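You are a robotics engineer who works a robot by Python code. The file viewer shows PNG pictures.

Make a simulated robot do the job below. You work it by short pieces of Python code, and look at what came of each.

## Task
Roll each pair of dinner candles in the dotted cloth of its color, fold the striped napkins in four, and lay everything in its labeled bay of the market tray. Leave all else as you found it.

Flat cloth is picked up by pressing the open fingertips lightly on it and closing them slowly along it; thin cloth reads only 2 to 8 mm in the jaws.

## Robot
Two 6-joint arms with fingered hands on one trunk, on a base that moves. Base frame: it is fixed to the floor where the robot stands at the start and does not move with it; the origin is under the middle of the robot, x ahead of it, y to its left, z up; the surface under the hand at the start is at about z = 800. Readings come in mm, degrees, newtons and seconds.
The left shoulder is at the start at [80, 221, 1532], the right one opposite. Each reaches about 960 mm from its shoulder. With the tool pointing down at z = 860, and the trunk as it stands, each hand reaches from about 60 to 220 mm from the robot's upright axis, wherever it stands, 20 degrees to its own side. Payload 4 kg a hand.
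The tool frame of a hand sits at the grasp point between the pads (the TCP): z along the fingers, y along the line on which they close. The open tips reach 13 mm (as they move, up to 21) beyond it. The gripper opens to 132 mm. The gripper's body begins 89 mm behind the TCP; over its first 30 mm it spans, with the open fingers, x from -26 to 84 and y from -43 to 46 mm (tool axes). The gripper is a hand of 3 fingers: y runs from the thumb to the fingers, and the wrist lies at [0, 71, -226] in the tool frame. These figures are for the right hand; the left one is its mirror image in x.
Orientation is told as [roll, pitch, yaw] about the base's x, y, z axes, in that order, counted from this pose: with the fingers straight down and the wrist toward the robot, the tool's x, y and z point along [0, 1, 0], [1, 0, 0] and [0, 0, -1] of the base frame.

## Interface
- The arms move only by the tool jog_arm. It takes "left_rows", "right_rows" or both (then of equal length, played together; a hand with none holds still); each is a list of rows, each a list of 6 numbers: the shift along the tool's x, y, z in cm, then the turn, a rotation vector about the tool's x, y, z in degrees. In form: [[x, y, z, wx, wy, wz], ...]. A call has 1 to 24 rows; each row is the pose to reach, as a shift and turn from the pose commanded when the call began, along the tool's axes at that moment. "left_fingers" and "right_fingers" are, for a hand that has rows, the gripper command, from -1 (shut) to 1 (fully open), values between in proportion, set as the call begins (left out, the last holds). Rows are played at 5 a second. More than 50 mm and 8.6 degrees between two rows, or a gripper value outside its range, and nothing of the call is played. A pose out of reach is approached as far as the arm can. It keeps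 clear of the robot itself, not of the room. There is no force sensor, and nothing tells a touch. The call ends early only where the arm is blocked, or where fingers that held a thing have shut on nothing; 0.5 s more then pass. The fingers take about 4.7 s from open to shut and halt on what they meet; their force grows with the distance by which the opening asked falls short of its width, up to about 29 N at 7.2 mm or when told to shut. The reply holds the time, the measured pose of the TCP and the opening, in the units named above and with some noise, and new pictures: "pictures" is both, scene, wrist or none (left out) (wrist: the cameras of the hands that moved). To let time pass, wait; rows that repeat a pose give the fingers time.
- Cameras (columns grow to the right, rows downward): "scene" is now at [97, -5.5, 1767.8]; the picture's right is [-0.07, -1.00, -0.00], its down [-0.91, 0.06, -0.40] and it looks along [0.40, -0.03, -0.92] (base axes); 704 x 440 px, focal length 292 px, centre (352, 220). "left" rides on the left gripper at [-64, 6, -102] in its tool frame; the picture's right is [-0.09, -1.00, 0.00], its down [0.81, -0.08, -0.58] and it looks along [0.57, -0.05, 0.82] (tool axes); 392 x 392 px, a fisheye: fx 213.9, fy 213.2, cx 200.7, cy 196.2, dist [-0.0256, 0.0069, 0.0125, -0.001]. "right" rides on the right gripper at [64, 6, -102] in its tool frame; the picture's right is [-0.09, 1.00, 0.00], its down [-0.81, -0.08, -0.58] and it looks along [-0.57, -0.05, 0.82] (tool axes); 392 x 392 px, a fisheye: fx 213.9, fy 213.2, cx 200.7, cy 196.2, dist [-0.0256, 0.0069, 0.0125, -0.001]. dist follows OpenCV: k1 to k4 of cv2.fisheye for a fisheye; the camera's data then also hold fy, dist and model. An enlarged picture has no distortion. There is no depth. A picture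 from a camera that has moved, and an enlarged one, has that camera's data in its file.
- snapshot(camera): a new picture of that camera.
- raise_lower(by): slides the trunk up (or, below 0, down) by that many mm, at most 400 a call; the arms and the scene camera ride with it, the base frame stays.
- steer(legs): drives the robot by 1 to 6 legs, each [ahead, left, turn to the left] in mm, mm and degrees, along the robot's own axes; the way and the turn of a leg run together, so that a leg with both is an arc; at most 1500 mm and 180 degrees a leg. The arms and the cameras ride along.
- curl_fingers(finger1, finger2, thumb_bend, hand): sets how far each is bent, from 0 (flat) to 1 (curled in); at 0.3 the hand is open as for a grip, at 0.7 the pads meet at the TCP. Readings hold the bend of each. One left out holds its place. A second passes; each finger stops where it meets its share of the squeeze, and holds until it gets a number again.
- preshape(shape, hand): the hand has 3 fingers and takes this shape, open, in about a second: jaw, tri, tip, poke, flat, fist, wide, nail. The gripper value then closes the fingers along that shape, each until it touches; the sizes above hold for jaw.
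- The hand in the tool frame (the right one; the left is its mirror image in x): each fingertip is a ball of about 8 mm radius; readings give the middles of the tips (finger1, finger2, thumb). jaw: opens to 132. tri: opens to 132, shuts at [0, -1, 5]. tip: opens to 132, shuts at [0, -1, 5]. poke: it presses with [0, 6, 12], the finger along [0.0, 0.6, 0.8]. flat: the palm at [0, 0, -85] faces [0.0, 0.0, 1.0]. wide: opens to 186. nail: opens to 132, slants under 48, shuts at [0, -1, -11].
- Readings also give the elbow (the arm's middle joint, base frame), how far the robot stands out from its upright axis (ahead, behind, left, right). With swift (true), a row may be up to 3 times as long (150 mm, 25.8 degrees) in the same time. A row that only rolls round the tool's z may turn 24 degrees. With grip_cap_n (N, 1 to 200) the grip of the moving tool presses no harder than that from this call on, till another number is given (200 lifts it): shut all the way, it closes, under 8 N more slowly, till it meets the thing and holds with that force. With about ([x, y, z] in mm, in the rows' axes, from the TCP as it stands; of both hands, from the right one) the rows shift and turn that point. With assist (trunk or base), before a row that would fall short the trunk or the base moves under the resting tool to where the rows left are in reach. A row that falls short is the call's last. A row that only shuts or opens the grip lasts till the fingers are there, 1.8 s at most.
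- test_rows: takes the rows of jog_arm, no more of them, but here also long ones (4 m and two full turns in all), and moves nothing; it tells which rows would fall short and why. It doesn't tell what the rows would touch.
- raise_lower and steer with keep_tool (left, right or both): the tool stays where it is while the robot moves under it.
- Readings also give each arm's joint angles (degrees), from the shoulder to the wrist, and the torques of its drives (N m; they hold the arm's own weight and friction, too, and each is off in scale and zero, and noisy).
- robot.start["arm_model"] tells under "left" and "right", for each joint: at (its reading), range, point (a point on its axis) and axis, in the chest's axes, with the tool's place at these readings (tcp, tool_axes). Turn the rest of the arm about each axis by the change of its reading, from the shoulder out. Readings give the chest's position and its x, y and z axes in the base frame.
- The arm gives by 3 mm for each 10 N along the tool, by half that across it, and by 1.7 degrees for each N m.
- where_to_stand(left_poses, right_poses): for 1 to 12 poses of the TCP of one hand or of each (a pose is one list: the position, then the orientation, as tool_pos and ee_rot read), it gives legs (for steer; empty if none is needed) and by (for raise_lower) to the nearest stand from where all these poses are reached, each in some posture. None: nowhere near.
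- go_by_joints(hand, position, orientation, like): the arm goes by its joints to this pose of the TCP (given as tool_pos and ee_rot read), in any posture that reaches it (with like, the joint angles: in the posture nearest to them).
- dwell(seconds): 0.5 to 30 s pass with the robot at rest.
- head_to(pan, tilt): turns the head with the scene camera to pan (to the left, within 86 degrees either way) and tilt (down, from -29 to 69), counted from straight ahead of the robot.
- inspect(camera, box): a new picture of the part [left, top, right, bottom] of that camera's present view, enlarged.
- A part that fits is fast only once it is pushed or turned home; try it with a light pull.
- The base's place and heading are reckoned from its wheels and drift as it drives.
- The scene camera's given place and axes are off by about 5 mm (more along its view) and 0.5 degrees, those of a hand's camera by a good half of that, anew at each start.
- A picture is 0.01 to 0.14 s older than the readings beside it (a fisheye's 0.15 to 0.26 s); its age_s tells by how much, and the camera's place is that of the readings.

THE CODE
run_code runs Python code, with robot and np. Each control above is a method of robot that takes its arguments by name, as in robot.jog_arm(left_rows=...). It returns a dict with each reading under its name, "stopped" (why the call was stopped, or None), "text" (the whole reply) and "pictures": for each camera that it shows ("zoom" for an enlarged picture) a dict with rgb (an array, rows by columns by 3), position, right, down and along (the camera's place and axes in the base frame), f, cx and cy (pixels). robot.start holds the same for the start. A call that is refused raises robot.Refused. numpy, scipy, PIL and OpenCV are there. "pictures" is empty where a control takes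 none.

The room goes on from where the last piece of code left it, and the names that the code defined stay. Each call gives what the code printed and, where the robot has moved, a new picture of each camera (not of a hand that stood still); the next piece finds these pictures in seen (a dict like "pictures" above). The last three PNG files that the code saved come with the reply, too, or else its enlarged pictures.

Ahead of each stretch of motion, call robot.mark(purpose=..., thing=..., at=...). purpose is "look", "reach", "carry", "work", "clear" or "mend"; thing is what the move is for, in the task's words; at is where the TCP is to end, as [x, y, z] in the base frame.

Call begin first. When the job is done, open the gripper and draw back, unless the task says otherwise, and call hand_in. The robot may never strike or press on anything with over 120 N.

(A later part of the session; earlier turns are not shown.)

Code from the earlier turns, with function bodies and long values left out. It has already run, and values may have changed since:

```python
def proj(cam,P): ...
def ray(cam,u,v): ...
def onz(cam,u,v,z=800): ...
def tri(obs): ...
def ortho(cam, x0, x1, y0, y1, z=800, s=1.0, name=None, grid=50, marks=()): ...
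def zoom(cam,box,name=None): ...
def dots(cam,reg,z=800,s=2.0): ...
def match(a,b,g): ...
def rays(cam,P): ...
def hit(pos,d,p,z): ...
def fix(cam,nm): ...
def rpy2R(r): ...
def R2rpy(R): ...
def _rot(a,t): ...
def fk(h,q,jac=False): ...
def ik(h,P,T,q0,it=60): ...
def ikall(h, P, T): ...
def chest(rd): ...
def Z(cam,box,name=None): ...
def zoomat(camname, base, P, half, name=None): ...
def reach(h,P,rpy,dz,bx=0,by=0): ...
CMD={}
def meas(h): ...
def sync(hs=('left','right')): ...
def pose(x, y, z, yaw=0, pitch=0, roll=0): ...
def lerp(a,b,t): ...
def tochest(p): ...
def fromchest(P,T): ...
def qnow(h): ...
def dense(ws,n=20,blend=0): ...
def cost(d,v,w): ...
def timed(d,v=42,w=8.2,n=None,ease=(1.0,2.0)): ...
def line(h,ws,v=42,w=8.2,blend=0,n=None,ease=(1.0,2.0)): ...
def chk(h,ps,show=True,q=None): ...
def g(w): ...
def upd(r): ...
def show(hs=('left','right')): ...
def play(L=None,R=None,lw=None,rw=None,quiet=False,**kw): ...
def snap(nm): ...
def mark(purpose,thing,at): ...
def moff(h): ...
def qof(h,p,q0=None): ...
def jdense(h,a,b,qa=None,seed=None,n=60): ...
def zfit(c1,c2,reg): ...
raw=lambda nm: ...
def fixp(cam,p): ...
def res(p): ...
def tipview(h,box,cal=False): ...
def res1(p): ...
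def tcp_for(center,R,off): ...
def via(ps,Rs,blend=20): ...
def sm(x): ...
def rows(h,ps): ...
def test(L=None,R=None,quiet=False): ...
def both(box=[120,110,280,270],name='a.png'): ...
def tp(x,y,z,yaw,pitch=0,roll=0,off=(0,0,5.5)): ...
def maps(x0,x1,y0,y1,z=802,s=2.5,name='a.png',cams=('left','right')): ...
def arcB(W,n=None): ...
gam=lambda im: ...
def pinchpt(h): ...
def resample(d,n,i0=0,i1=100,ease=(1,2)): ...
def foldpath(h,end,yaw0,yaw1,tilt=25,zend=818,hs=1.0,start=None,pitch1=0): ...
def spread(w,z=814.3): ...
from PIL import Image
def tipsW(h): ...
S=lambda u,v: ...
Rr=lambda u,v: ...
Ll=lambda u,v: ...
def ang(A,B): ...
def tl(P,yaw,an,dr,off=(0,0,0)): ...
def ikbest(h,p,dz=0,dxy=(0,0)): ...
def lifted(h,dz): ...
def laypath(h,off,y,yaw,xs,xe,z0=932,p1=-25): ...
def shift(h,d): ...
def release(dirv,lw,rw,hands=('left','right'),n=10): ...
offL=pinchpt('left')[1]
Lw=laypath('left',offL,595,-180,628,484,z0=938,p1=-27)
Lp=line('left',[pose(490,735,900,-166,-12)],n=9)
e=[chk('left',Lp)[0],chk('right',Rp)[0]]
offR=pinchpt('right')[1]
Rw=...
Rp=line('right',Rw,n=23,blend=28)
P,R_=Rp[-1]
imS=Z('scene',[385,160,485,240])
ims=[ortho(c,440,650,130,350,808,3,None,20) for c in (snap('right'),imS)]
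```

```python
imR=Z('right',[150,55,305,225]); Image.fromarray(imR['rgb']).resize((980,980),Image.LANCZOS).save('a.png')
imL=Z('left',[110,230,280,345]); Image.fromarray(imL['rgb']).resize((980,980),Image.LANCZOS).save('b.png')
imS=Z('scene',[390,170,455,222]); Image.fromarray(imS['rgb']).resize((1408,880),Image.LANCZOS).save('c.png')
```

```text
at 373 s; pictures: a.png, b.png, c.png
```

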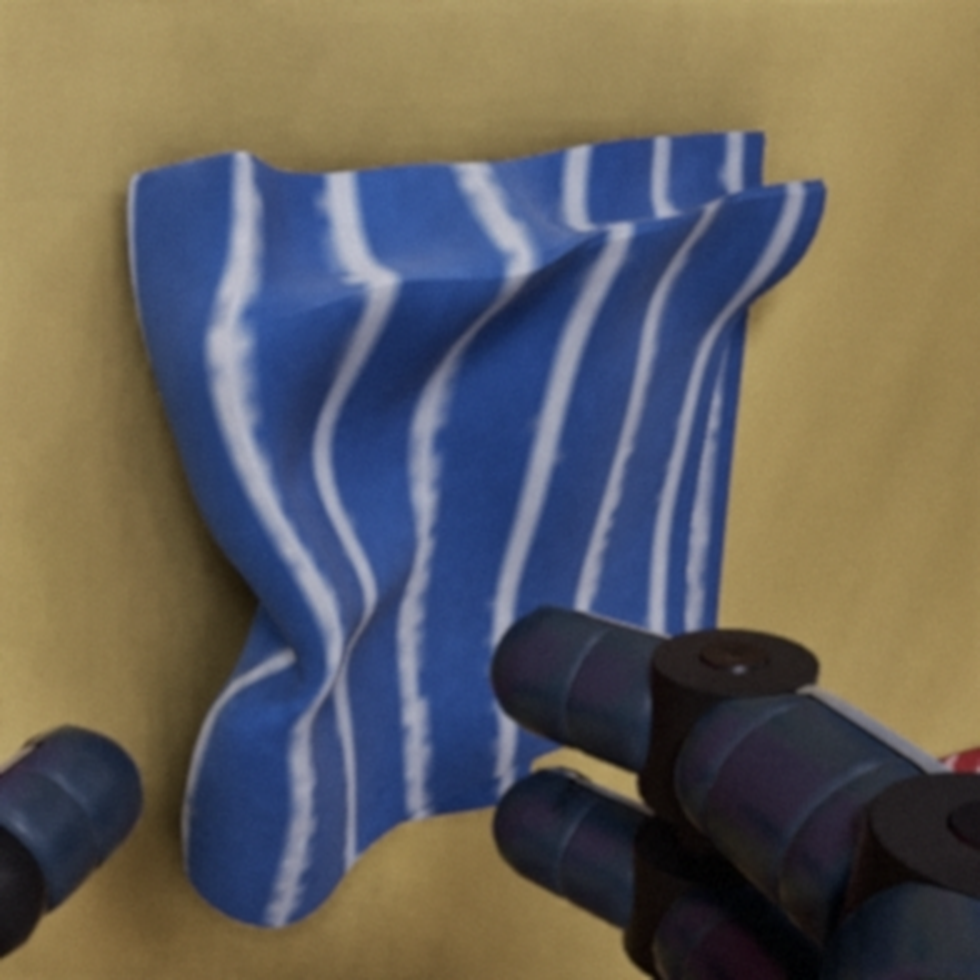

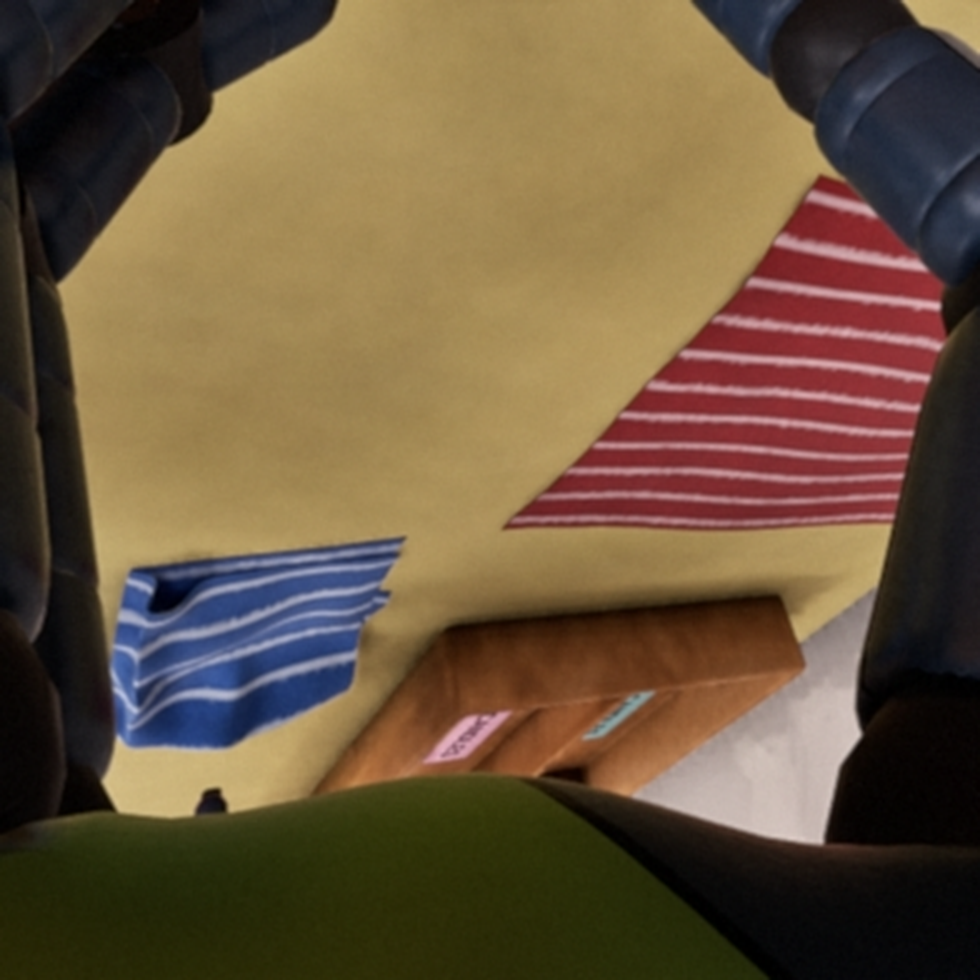

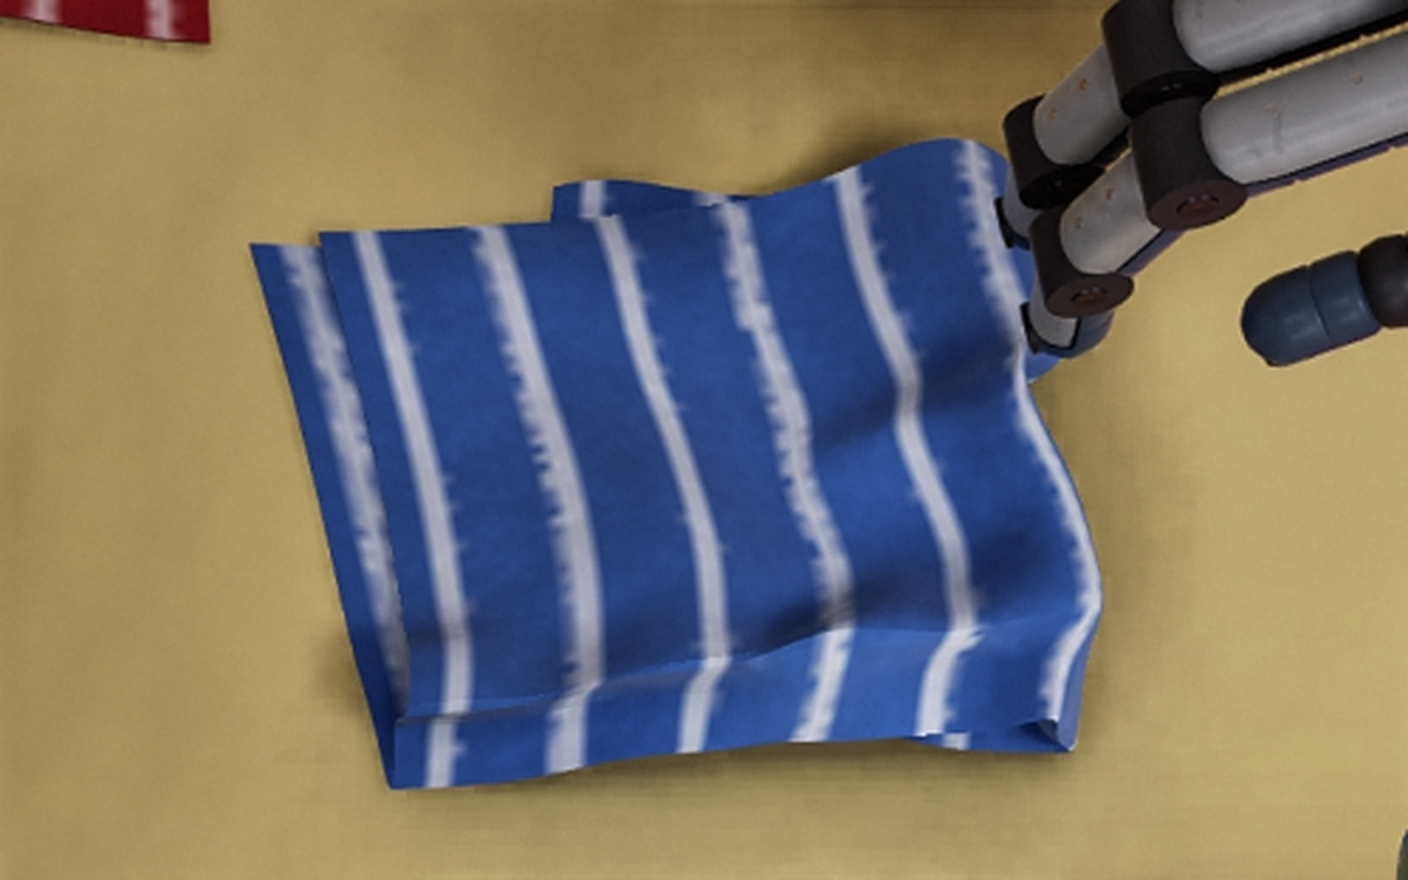

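```python
imS=Z('scene',[305,100,410,180])
Image.fromarray(ortho(imS,630,980,260,620,802,2.5,None,20)).save('a.png')
for dz in (-200,-240,-270):
    print(dz,ikbest('left',pose(819,538,813,-186),dz),ikbest('right',pose(794,332,813,173),dz))
for dz in (-120,-150,-180):
    print(dz,'moved',ikbest('left',pose(819,538,813,-186),dz,(50,-50)),ikbest('right',pose(794,332,813,173),dz,(50,-50)))
```

```text
-200 [] [[-4, 49, 46, -9, -55, -166]]
-240 [] [[-4, 49, 52, -8, -62, -167]]
-270 [[-16, 67, 22, -8, -49, -167]] [[-4, 50, 55, -8, -66, -168]]
-120 moved [[-13, 49, 32, -6, -41, -170]] [[-9, 39, 50, -13, -51, -159]]
-150 moved [[-13, 47, 41, -6, -48, -171]] [[-9, 38, 56, -13, -56, -160]]
-180 moved [[-13, 46, 48, -5, -54, -172]] [[-9, 39, 61, -12, -61, -162]]
at 373 s; pictures: a.png
```

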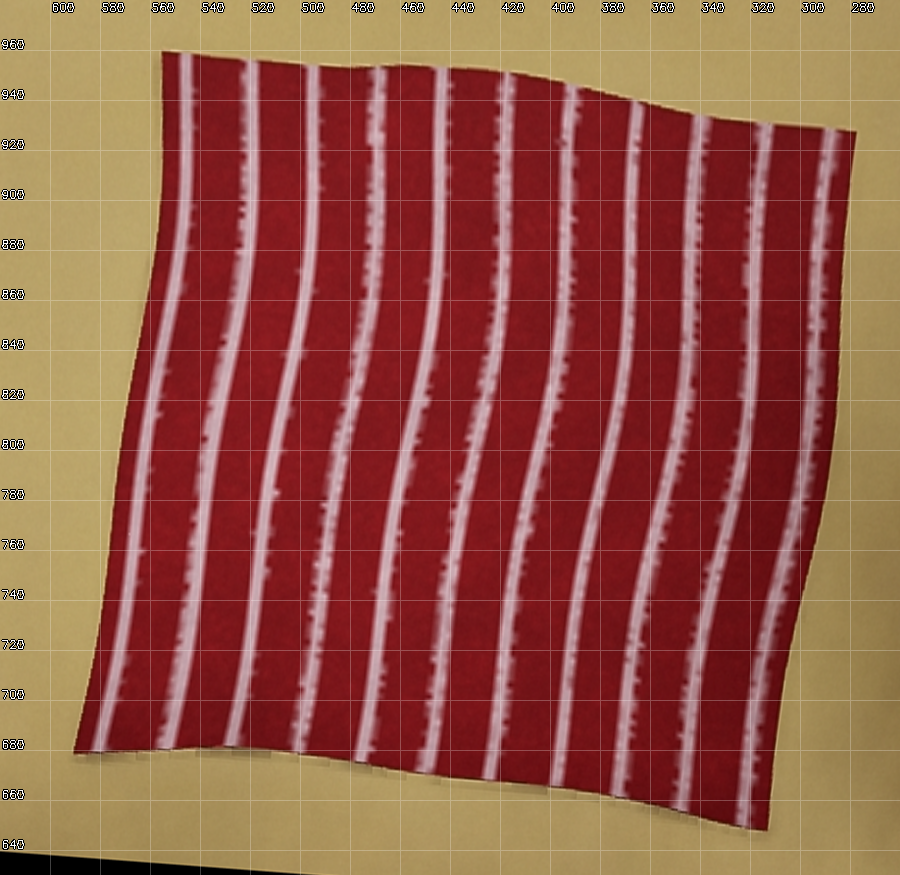

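```python
Rp=line('right',[pose(560,270,895,135,0,12),pose(585,372,885,173)],blend=40); n=len(Rp)
Lp=line('left',[pose(608,580,885,-184)],n=n)
e=[chk('left',Lp)[0],chk('right',Rp)[0]]; assert max(e)<2
mark('reach','red napkin',[819,533,813])
play(L=Lp,R=Rp,lw=46,rw=46)
r=robot.steer(legs=[[52,-44,0]]); upd(r); sync(); show()
r=robot.raise_lower(by=-150,keep_tool='both'); upd(r); sync(); show()
maps(630,980,260,620,z=802,s=2.0,name='a.png')
```

```text
left 13 rows; ik err 0.2 qmin [ -18.  -11.   78.  -15.  -56. -163.] qmax [  -4.   16.  110.  -11.  -49. -157.] zmin 885
right 13 rows; ik err 0.2 qmin [ -11.    8.   77.  -16.  -89. -159.] qmax [  21.   17.   91.  -11.  -59. -114.] zmin 880
left [608.3, 578.4, 885.1] [0.0, -0.1, 175.9] w 45.8 err [ 0.3 -1.6  0.1] tips [[-12.2, 30.7, 5.1], [12.5, 31.0, 5.4], [0.0, -32.5, 4.1]] q [ -18.   16.   78.  -11.  -56. -163.] tq [1.13, 14.13, 1.52, 7.37, -0.03, 0.63, -0.03]
right [584.9, 370.3, 884.3] [-0.1, 0.0, 172.8] w 44.7 err [-0.1 -1.7 -0.7] tips [[12.0, 30.8, 4.6], [-11.3, 30.5, 5.4], [0.2, -31.9, 4.1]] q [ -11.   10.   87.  -14.  -59. -158.] tq [0.75, 13.45, -0.28, 5.59, -0.19, 0.63, 0.01]
t 376.1 chest [-2.4, 511.9, 1470.5] stopped None
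left [657.7, 532.4, 886.3] [0.0, 0.0, 175.8] w 45.8 err [0. 0. 0.] tips [[-12.2, 30.7, 5.1], [12.5, 31.0, 5.4], [0.0, -32.5, 4.1]] q [ -18.   16.   79.  -11.  -56. -163.] tq [0.91, 16.47, 1.25, 6.67, -0.08, 0.73, -0.11]
right [634.2, 324.6, 885.8] [-0.2, 0.1, 172.6] w 44.7 err [0. 0. 0.] tips [[12.0, 30.8, 4.6], [-11.3, 30.5, 5.4], [0.2, -31.9, 4.1]] q [ -11.   10.   87.  -14.  -59. -158.] tq [0.81, 14.33, -0.37, 5.4, -0.4, 0.65, 0.15]
t 377.9 chest [46.8, 467.9, 1470.5] stopped None
left [658.7, 531.5, 886.2] [0.0, 0.0, 175.8] w 45.8 err [0. 0. 0.] tips [[-12.2, 30.7, 5.1], [12.5, 31.0, 5.4], [0.0, -32.5, 4.1]] q [ -18.   20.   98.   -9.  -80. -168.] tq [0.66, 16.38, 0.8, 7.16, -0.22, 0.63, -0.06]
right [635.7, 323.7, 885.4] [-0.2, 0.0, 172.6] w 44.7 err [0. 0. 0.] tips [[12.0, 30.8, 4.6], [-11.3, 30.5, 5.4], [0.2, -31.9, 4.1]] q [ -11.   15.  106.  -12.  -82. -164.] tq [0.65, 15.21, -0.25, 5.32, -0.31, 0.51, 0.06]
t 380.8 chest [48.6, 466.9, 1320.7] stopped None
at 381 s; pictures: scene, right, left, a.png
```

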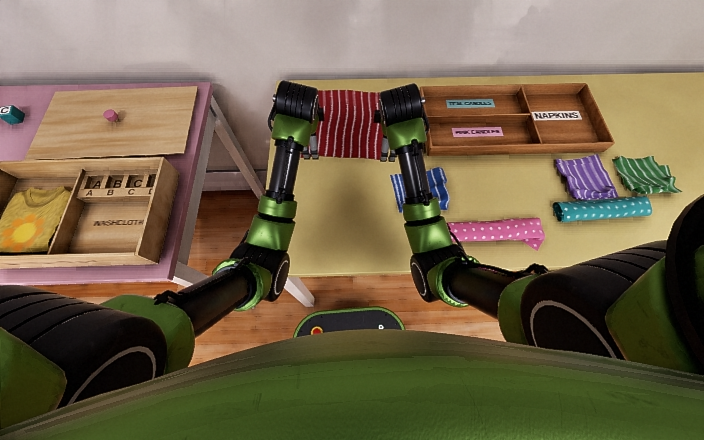

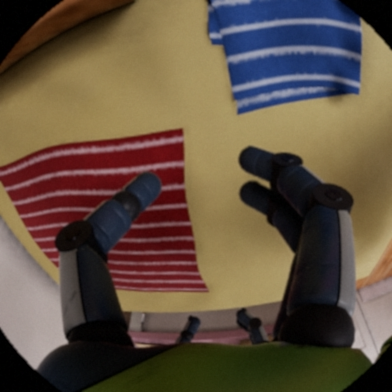

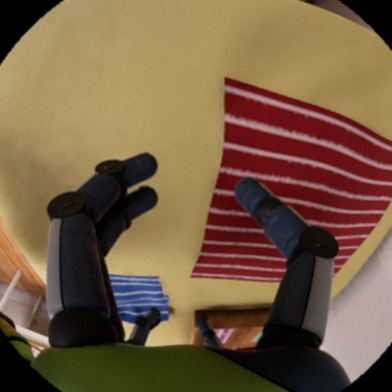

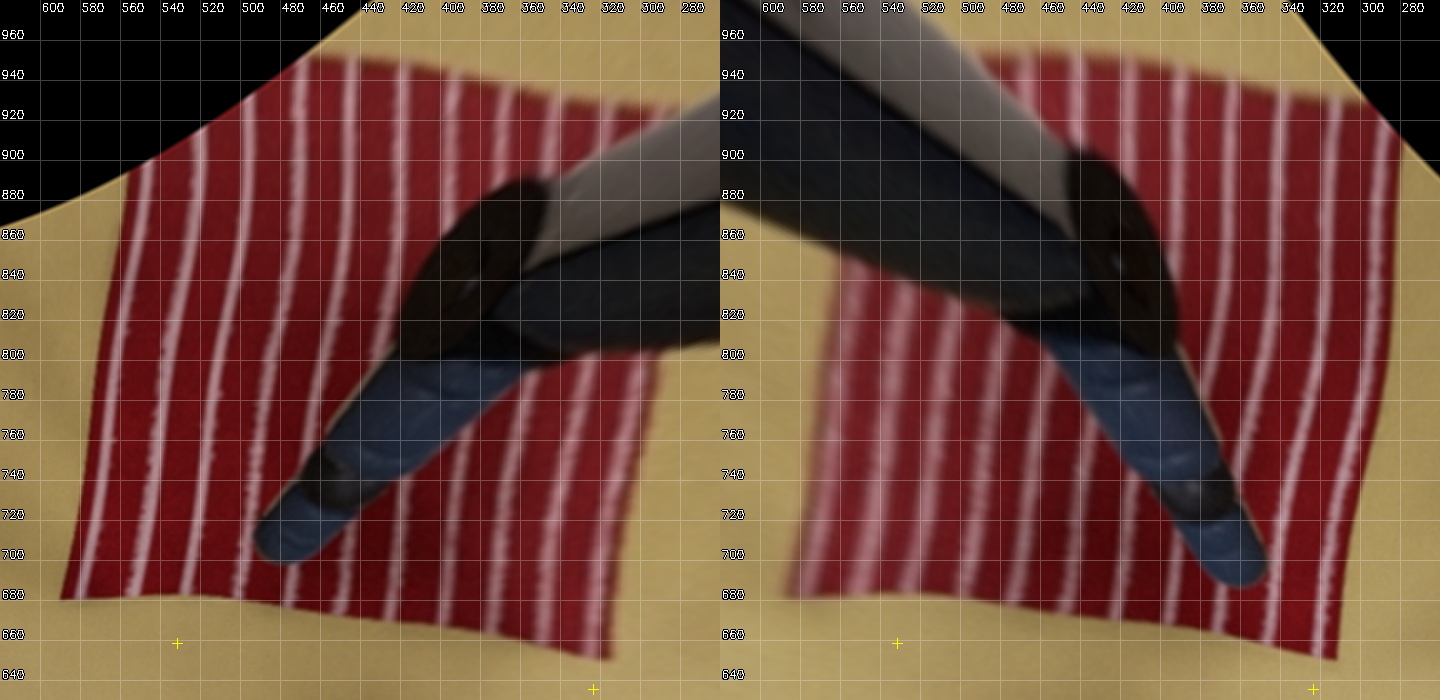

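```python
Lp=line('left',[pose(819.5,534,838,-185),pose(819.5,534,812.8,-185)],n=10,blend=14); Rp=line('right',[pose(793.5,324,838,173),pose(793.5,324,812.8,173)],n=10,blend=14)
e=[chk('left',Lp)[0],chk('right',Rp)[0]]; assert max(e)<2
play(L=Lp,R=Rp)
mark('work','red napkin',Lp[-1][0])
play(L=[Lp[-1]]*2,R=[Rp[-1]]*2,lw=0,rw=0,grip_cap_n=13)
both([70,60,330,320],'b.png')
imS=Z('scene',[285,60,415,170],'c.png')
```

```text
left 10 rows; ik err 0.2 qmin [ -18.   22.   41.   -9.  -78. -170.] qmax [ -13.   47.   96.   -7.  -48. -168.] zmin 813
right 10 rows; ik err 0.2 qmin [ -11.   16.   58.  -12.  -82. -164.] qmax [  -8.   38.  104.  -11.  -57. -162.] zmin 813
left [820.0, 533.7, 815.1] [0.0, -0.1, 174.8] w 46.1 err [ 0.5 -0.3  2.3] tips [[-12.2, 30.7, 5.1], [12.5, 31.0, 5.4], [0.0, -32.5, 4.1]] q [ -13.   47.   41.   -7.  -48. -169.] tq [1.04, 19.51, 0.33, 4.98, 0.03, 0.61, 0.0]
right [793.8, 324.6, 815.5] [-0.2, 0.2, 173.1] w 45.2 err [0.3 0.6 2.7] tips [[12.0, 30.8, 4.6], [-11.7, 32.1, 4.6], [0.2, -31.9, 4.1]] q [  -8.   37.   58.  -11.  -57. -162.] tq [0.81, 19.39, -0.32, 4.18, -0.02, 0.78, 0.1]
t 383.3 chest [47.7, 467.0, 1321.1] stopped None
left [821.3, 533.9, 816.0] [0.1, 0.2, 174.8] w 0.0 err [ 1.8 -0.1  3.2] tips [[-12.1, 9.7, 6.6], [12.0, 5.6, 6.3], [0.1, -7.8, 5.3]] q [ -13.   47.   42.   -7.  -48. -169.] tq [0.86, 18.33, 1.33, 4.59, -0.11, 0.0, -0.08]
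right [794.9, 325.0, 815.5] [-0.3, 0.4, 173.1] w 0.0 err [1.4 1.  2.7] tips [[12.0, 6.6, 5.1], [-11.7, 8.1, 5.8], [0.4, -8.9, 4.1]] q [  -8.   37.   58.  -12.  -57. -162.] tq [1.36, 17.86, -0.41, 4.19, -0.3, -0.09, -0.06]
t 386.3 chest [48.3, 467.0, 1320.8] stopped None
at 386 s; pictures: scene, right, left, b.png, c.png
```

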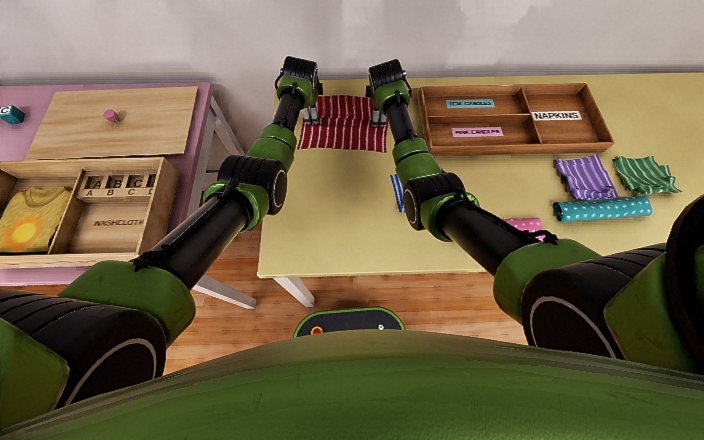

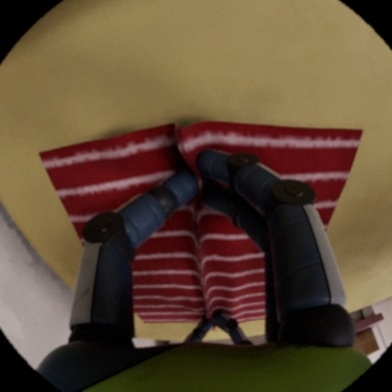

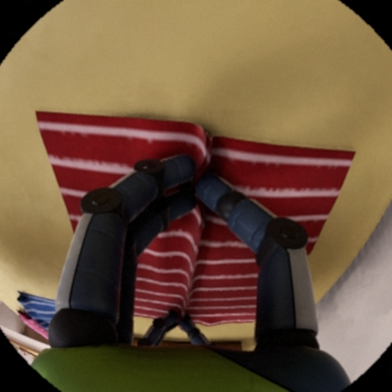

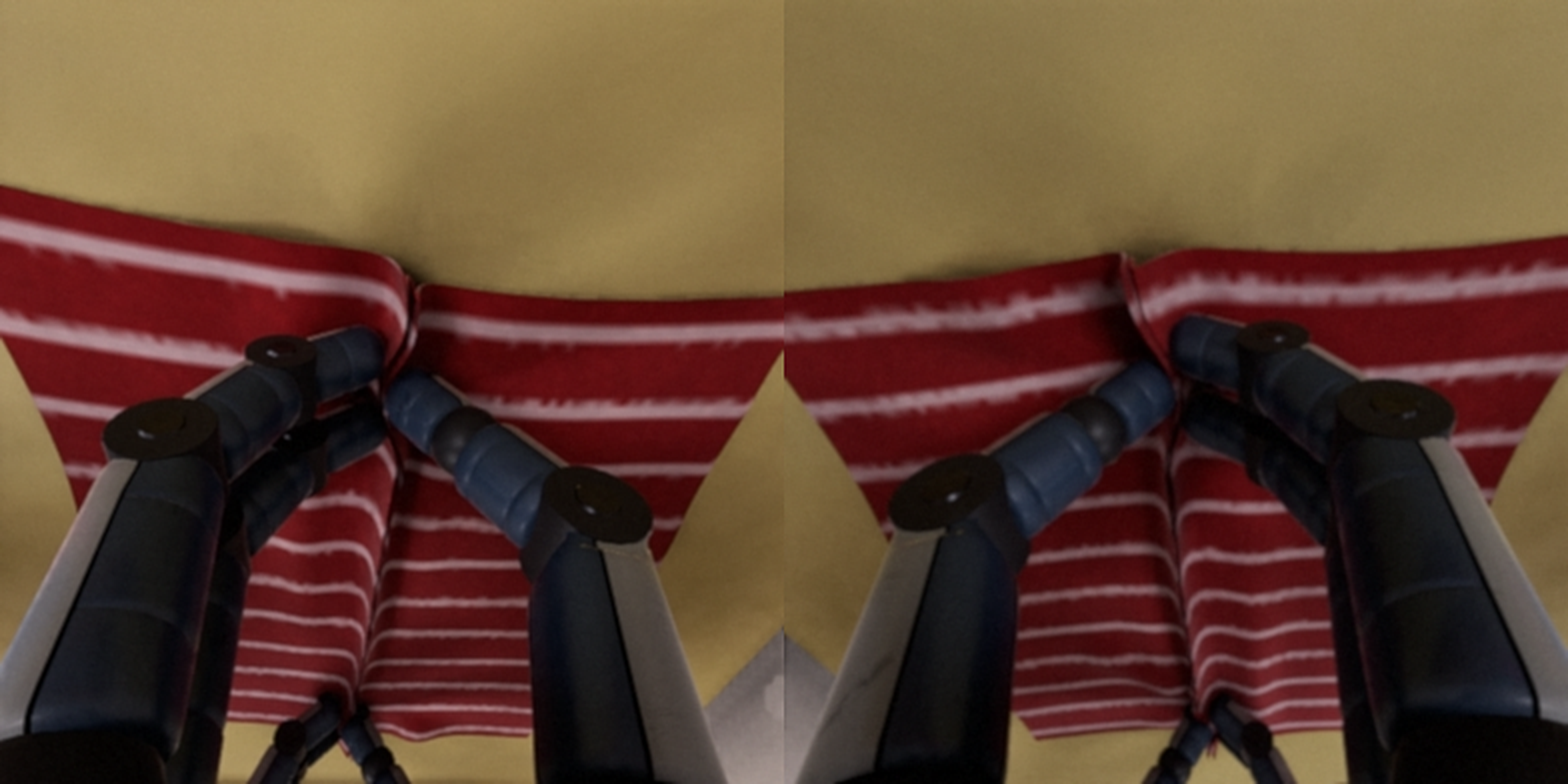

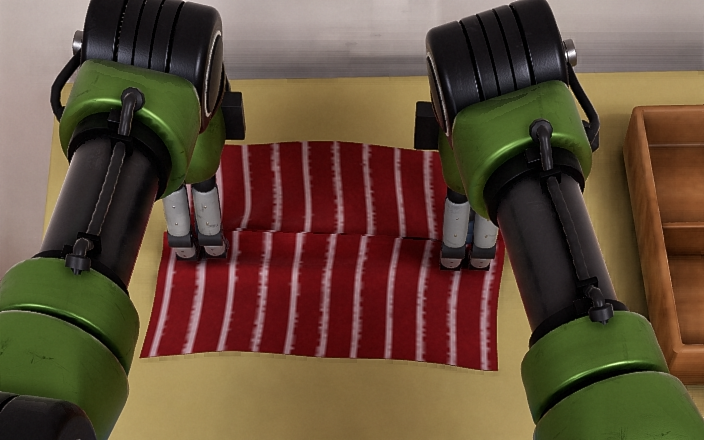

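```python
offL=pinchpt('left')[1]; offR=pinchpt('right')[1]
mark('work','red napkin',[545,583,826])
r=robot.raise_lower(by=152); upd(r); sync()
def lay2(off,pe,yaw,dr,L=146,z0=940,tilt=27,zend=822):
    # lay by moving along direction dr (deg), ending at pe; the tool leans so that the fingers trail
    d=np.array([np.cos(np.radians(dr)),np.sin(np.radians(dr))]); pe=np.array(pe,float); out=[]
    for s,z,f in ((L,z0,0),(L-50,z0-38,.4),(25,zend+10,.9),(0,zend,1)):
        out.append(tl(np.r_[pe-d*s,z],yaw,tilt*f+1e-6,dr+180,off))
    return out
Lw=lay2(offL,(548,583),-185,173); Rw=lay2(offR,(523,374),173,173)
Lp=line('left',Lw,n=16,blend=25); Rp=line('right',Rw,n=16,blend=25)
e=[chk('left',Lp)[0],chk('right',Rp)[0]]; assert max(e)<2
play(L=Lp,R=Rp)
mark('clear','red napkin',CMD['left'][0]+[-32,4,50])
release([-.993,.12,0],62,46)
maps(470,700,300,640,z=804,s=2.0,name='a.png')
imS=Z('scene',[280,140,420,260],'c.png')
```

```text
left 16 rows; ik err 0.1 qmin [ -19.  -15.   47.  -45.  -62. -171.] qmax [ -13.   44.   95.   -6.  -18. -130.] zmin 826
right 16 rows; ik err 0.2 qmin [ -33.  -14.   62.  -67.  -66. -162.] qmax [  -9.   35.   97.  -12.  -39. -101.] zmin 826
left [545.1, 582.1, 826.8] [1.0, 27.0, 175.3] w 0.0 err [-0.6 -1.2  0.4] tips [[-11.3, 7.7, 6.2], [12.0, 5.6, 6.3], [0.1, -7.8, 5.3]] q [ -19.  -15.   93.  -46.  -17. -129.] tq [0.72, 4.27, 1.08, 6.27, -0.22, 0.53, -0.02]
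right [518.8, 374.3, 827.1] [0.1, 26.9, 172.8] w 0.0 err [-1.3 -0.1  1. ] tips [[12.0, 6.6, 5.1], [-11.7, 8.1, 5.8], [0.4, -8.9, 4.1]] q [ -33.  -14.   93.  -67.  -40. -100.] tq [0.99, 5.01, -0.24, 5.23, -0.77, -0.14, -0.04]
t 392.7 chest [46.7, 467.2, 1472.7] stopped None
left [513.0, 586.2, 877.4] [1.0, 27.0, 175.3] w 61.9 err [-0.9 -0.9  1. ] tips [[-12.1, 38.8, 5.5], [12.2, 38.7, 4.6], [0.5, -39.8, 4.8]] q [ -21.  -21.  107.  -37.  -24. -139.] tq [0.54, 2.52, 0.9, 7.6, -0.45, 0.82, 0.15]
right [486.8, 378.0, 877.8] [0.1, 26.8, 172.8] w 45.8 err [-1.5 -0.2  1.7] tips [[11.6, 31.5, 6.1], [-12.3, 31.1, 5.1], [0.2, -32.0, 3.5]] q [ -38.  -20.  106.  -62.  -48. -107.] tq [0.98, 4.03, -0.3, 5.57, -0.8, 0.1, 0.01]
t 395.4 chest [46.1, 467.2, 1472.7] stopped None
at 395 s; pictures: scene, right, left, a.png, c.png
```

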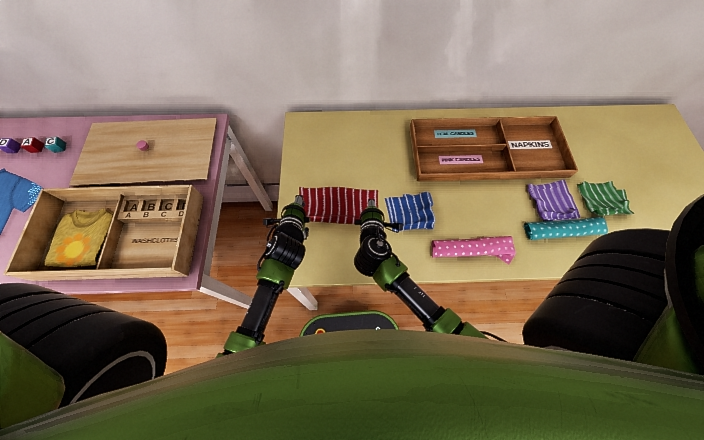

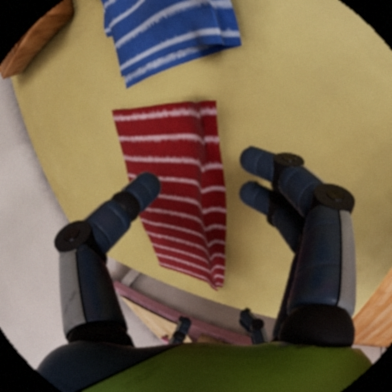

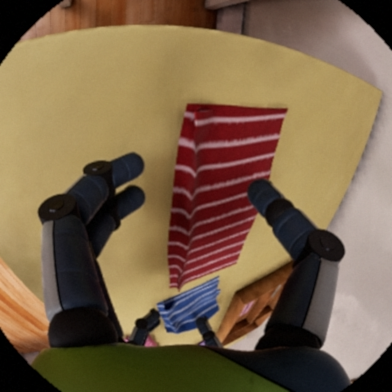

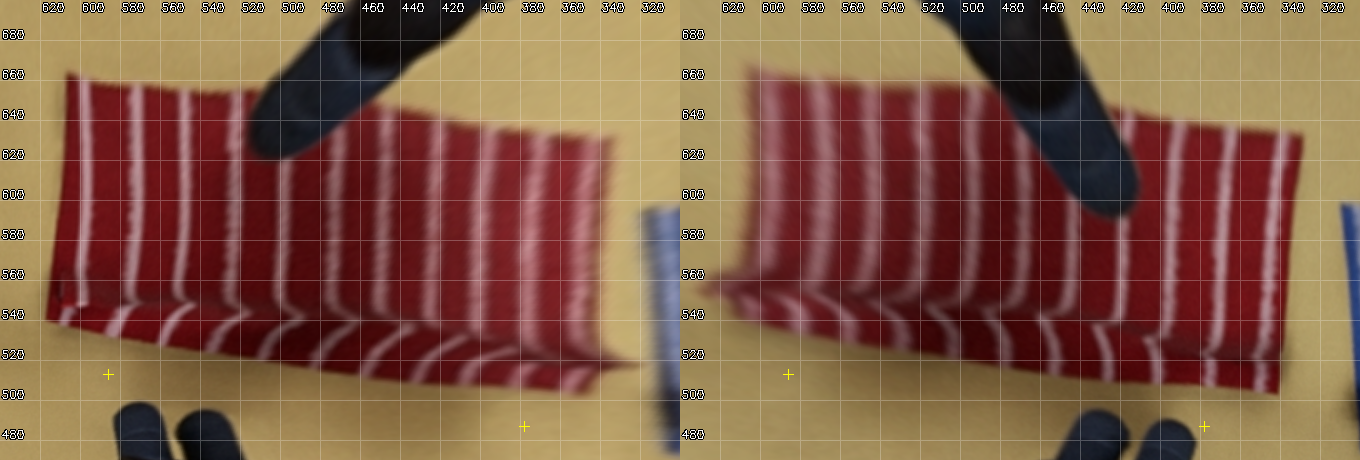

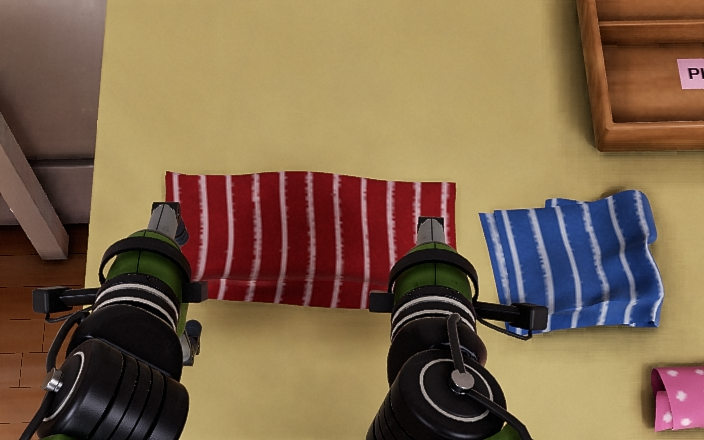

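```python
Lp=line('left',[pose(550,540,872,-140,-10),pose(582,473,846,-97),pose(582,473,813.0,-97)],blend=22)
Rp=line('right',[pose(510,290,890,135,-10),pose(535,172,878,90)],n=len(Lp),blend=40)
e=[chk('left',Lp)[0],chk('right',Rp)[0]]; assert max(e)<2
mark('reach','red napkin',Lp[-1][0])
play(L=Lp,R=Rp,lw=62,rw=50)
maps(490,690,320,630,z=804,s=2.0,name='a.png',cams=('left',))
mark('work','red napkin',Lp[-1][0])
play(L=[Lp[-1]]*2,lw=0,grip_cap_n=15)
both([40,50,360,340],'b.png')
maps(490,690,320,630,z=804,s=3.0,name='c.png',cams=('left',))
```

```text
left 14 rows; ik err 0.2 qmin [ -33.  -20.   48.  -46.  -99. -133.] qmax [-22.  28. 107. -36. -29. -62.] zmin 813
right 14 rows; ik err 0.1 qmin [ -36.  -19.   92.  -59.  -95. -110.] qmax [  1.   4. 108. -40. -49. -95.] zmin 877
left [581.7, 471.6, 815.2] [0.2, -0.1, -96.7] w 61.9 err [-0.3 -1.4  2.2] tips [[-12.1, 38.8, 5.5], [12.2, 38.7, 4.6], [0.5, -39.8, 4.8]] q [-33.  27.  50. -36. -95. -62.] tq [0.85, 15.02, 1.14, 5.03, -0.03, 0.02, -0.09]
right [533.0, 171.6, 880.4] [0.2, 0.2, 90.0] w 49.3 err [-2.  -0.4  2.4] tips [[10.9, 32.8, 5.0], [-11.6, 32.6, 4.7], [0.5, -33.8, 4.8]] q [  0.   4.  94. -40. -95. -95.] tq [0.36, 11.95, -0.25, 5.07, -0.87, 0.01, 0.1]
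t 398.8 chest [47.6, 466.3, 1472.8] stopped None
left [582.2, 471.2, 816.1] [0.3, -0.1, -96.7] w 0.0 err [ 0.2 -1.8  3.1] tips [[-11.3, 6.1, 6.1], [12.2, 5.8, 7.0], [-0.3, -9.8, 5.1]] q [-33.  27.  50. -36. -96. -62.] tq [0.65, 14.53, 0.09, 4.72, -0.14, 0.2, -0.03]
t 402.5 chest [47.8, 466.1, 1472.7] stopped None
at 403 s; pictures: scene, right, left, a.png, b.png, c.png
```

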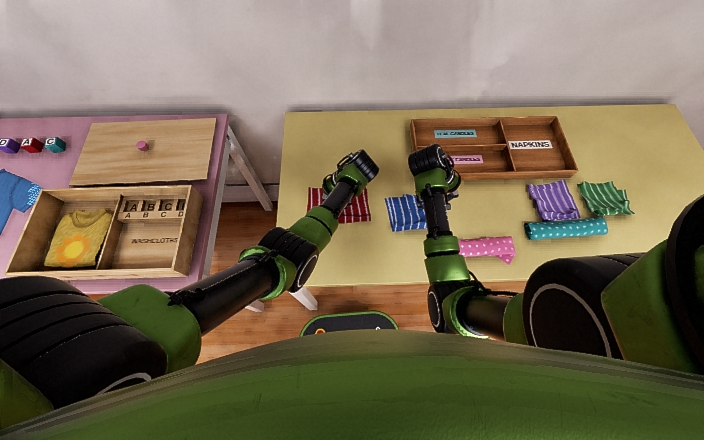

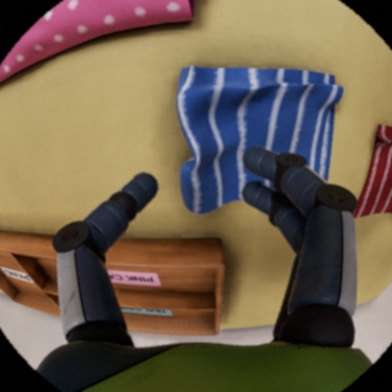

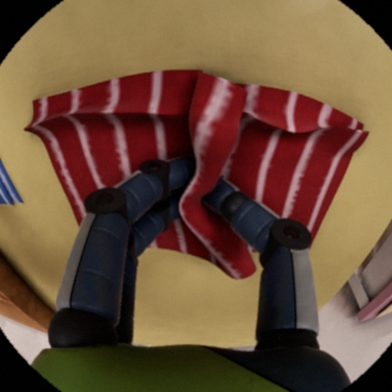

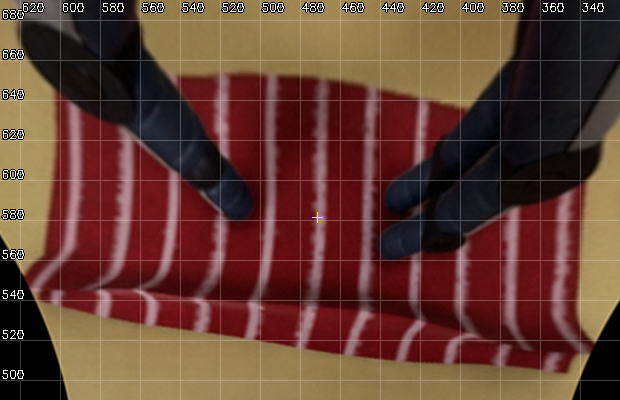

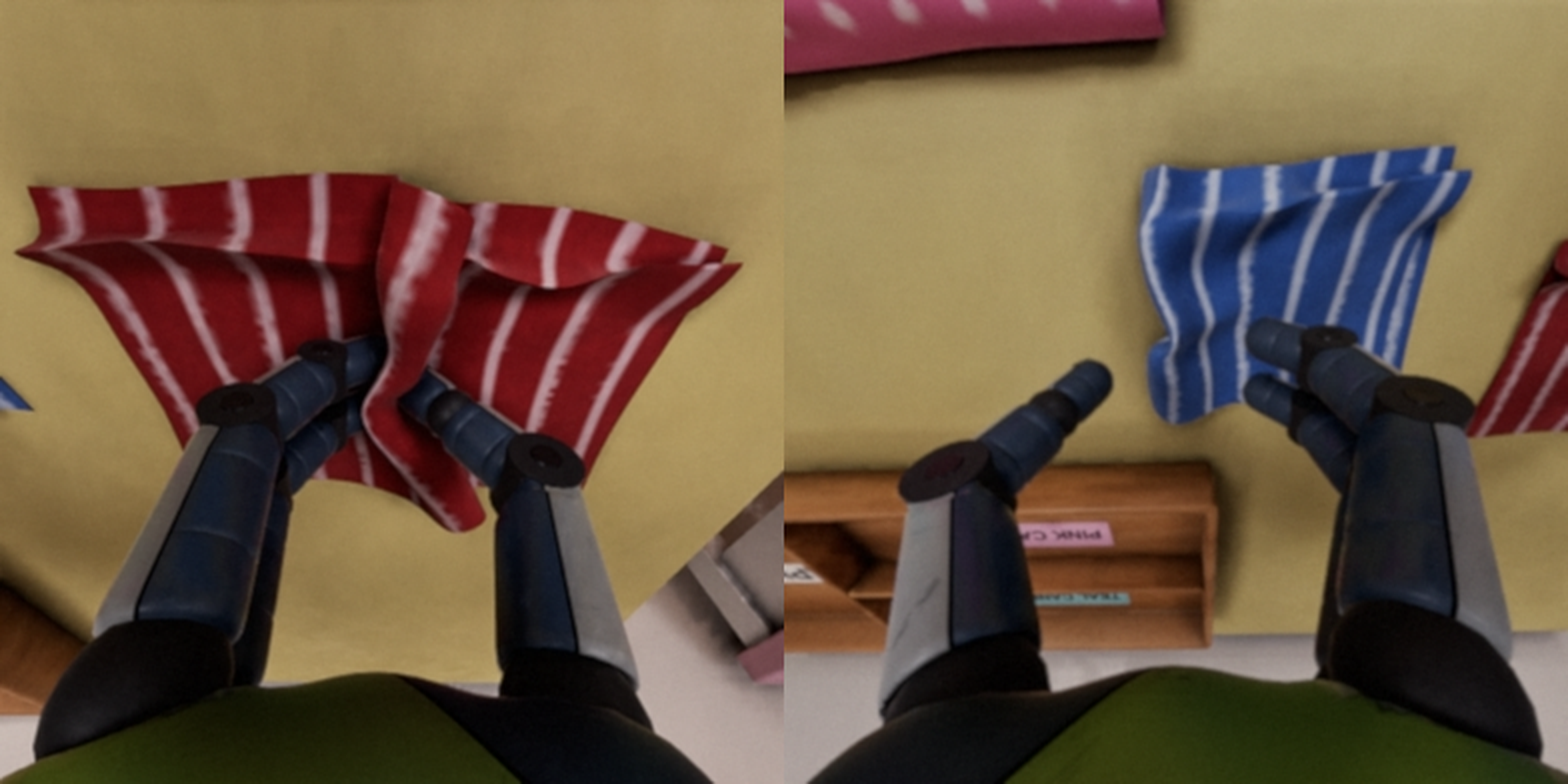

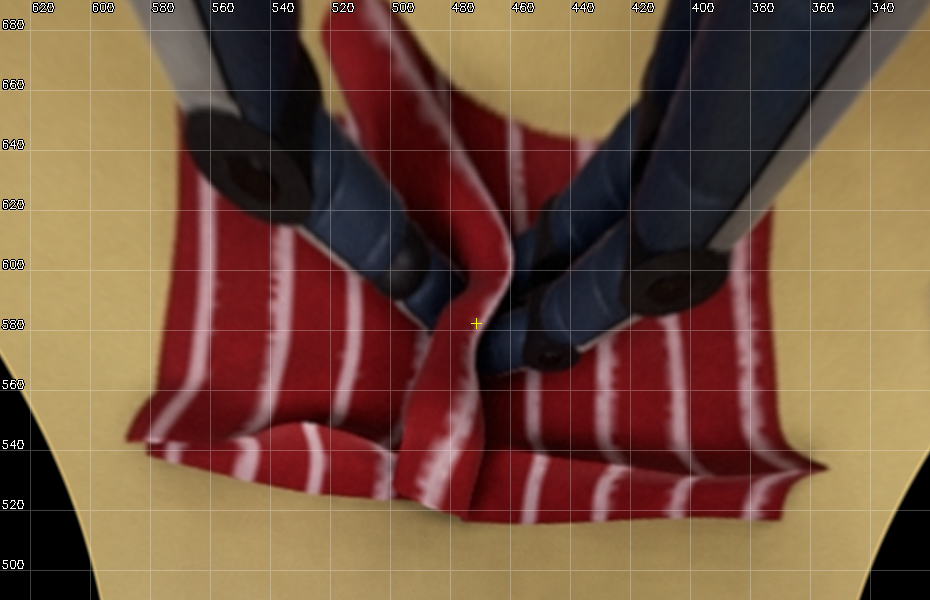

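```python
imR_prev=imR
imR3=Z('right',[150,55,305,225]); Image.fromarray(imR3['rgb']).resize((980,980),Image.LANCZOS).save('a.png')
# epipolar helper: draw rays of chosen points of the previous view at several heights
pts={'s6a':(243,155),'s6b':(228,340),'s6c':(275,520),'s6d':(335,650),'s6e':(282,922),'s5b':(325,430),'s5c':(372,590),'s4c':(410,600),'s7d':(290,657),'s7e':(188,840)}
from PIL import ImageDraw
im=Image.fromarray(imR3['rgb']).resize((980,980),Image.LANCZOS); d=ImageDraw.Draw(im)
for k,(u,v) in pts.items():
    for z in (805,815,825,835,845):
        P=onz(imR_prev,u/2.5,v/2.5,z); q=proj(imR3,P); x,y=q[0]*2.5,q[1]*2.5
        d.ellipse([x-2,y-2,x+2,y+2],fill=(255,255,0) if z!=825 else (255,0,0))
        if z==845: d.text((x+4,y-4),k,fill=(255,255,0))
    print(k,[onz(imR_prev,u/2.5,v/2.5,z).round().astype(int).tolist() for z in (815,825,835)])
im.save('b.png')
```

```text
s6a [[468, 177, 815], [468, 172, 825], [469, 168, 835]]
s6b [[491, 171, 815], [490, 167, 825], [489, 162, 835]]
s6c [[520, 175, 815], [517, 171, 825], [514, 166, 835]]
s6d [[548, 185, 815], [543, 180, 825], [538, 175, 835]]
s6e [[608, 166, 815], [599, 162, 825], [590, 158, 835]]
s5b [[508, 187, 815], [505, 181, 825], [503, 176, 835]]
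s5c [[538, 194, 815], [534, 188, 825], [529, 183, 835]]
s4c [[542, 203, 815], [538, 197, 825], [533, 190, 835]]
s7d [[546, 175, 815], [542, 171, 825], [537, 166, 835]]
s7e [[578, 148, 815], [571, 145, 825], [564, 142, 835]]
at 403 s; pictures: a.png, b.png
```

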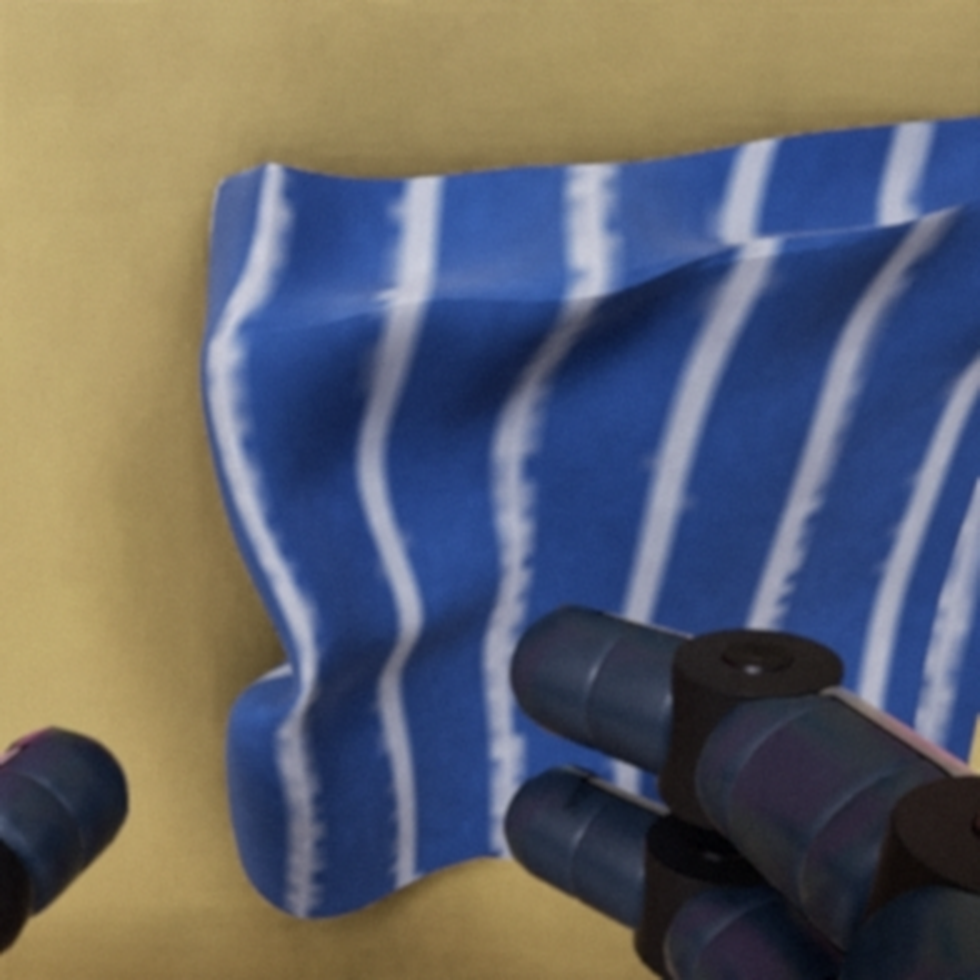

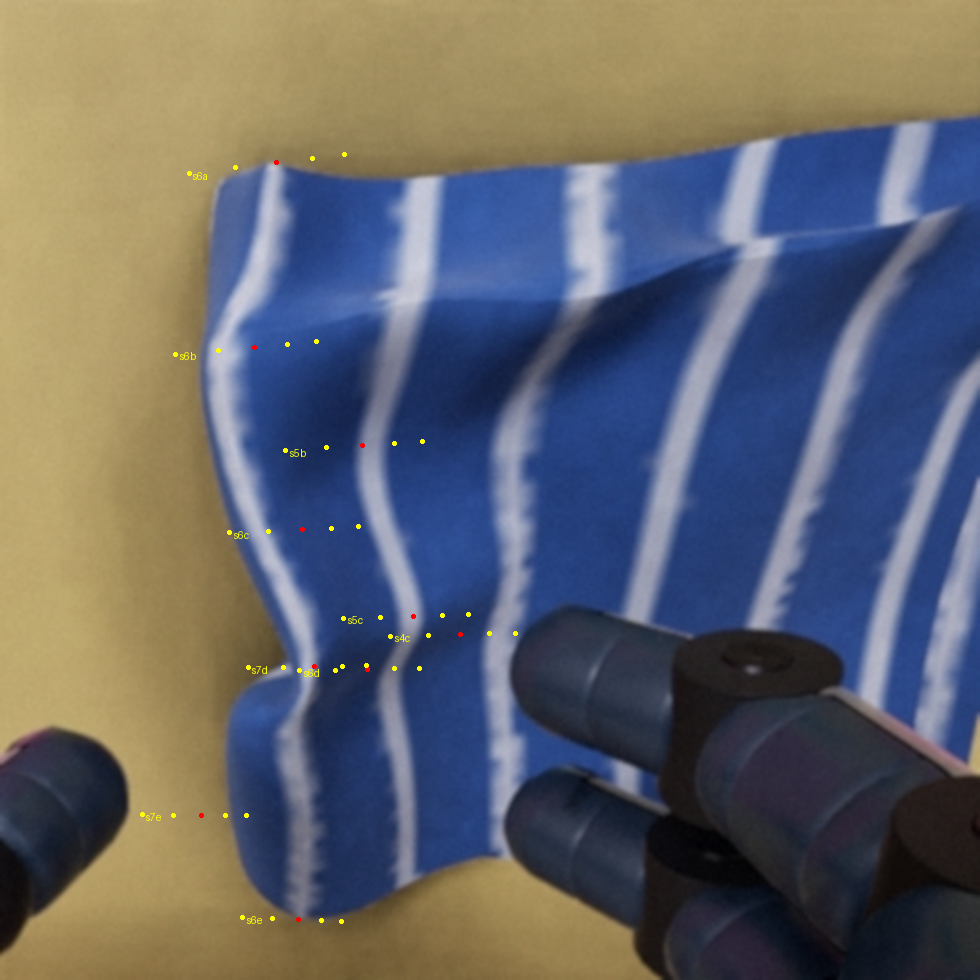

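```python
Rp=line('right',[pose(529,171,819,90)],n=6)
assert chk('right',Rp)[0]<2
mark('reach','blue napkin',Rp[-1][0])
play(R=Rp,rw=42)
a=Z('right',[90,60,330,300])
play(R=[Rp[-1]]*2,rw=0,grip_cap_n=15)
b=Z('right',[90,60,330,300])
Image.fromarray(np.hstack([a['rgb'],b['rgb']])).resize((1568,784),Image.LANCZOS).save('b.png')
```

```text
right 6 rows; ik err 0.3 qmin [  1.   4.  83. -40. -94. -94.] qmax [  1.   4.  92. -40. -87. -89.] zmin 819
right [526.9, 170.5, 820.9] [0.2, 0.2, 90.1] w 43.9 err [-2.1 -0.5  1.9] tips [[12.4, 28.7, 5.0], [-11.8, 29.3, 4.6], [-0.3, -29.8, 3.2]] q [  0.   4.  84. -40. -88. -89.] tq [0.8, 11.49, -0.33, 4.87, -0.78, -0.09, 0.13]
t 404.4 chest [47.8, 466.1, 1472.8] stopped None
right [527.1, 170.8, 821.8] [0.2, 0.2, 90.1] w 0.0 err [-1.9 -0.2  2.8] tips [[12.2, 5.9, 5.4], [-12.1, 4.5, 5.5], [0.2, -9.9, 4.4]] q [  0.   4.  84. -40. -88. -89.] tq [1.06, 9.79, -0.23, 4.6, -0.77, -0.24, 0.04]
t 407.6 chest [47.5, 466.3, 1472.8] stopped None
at 408 s; pictures: scene, right, b.png
```

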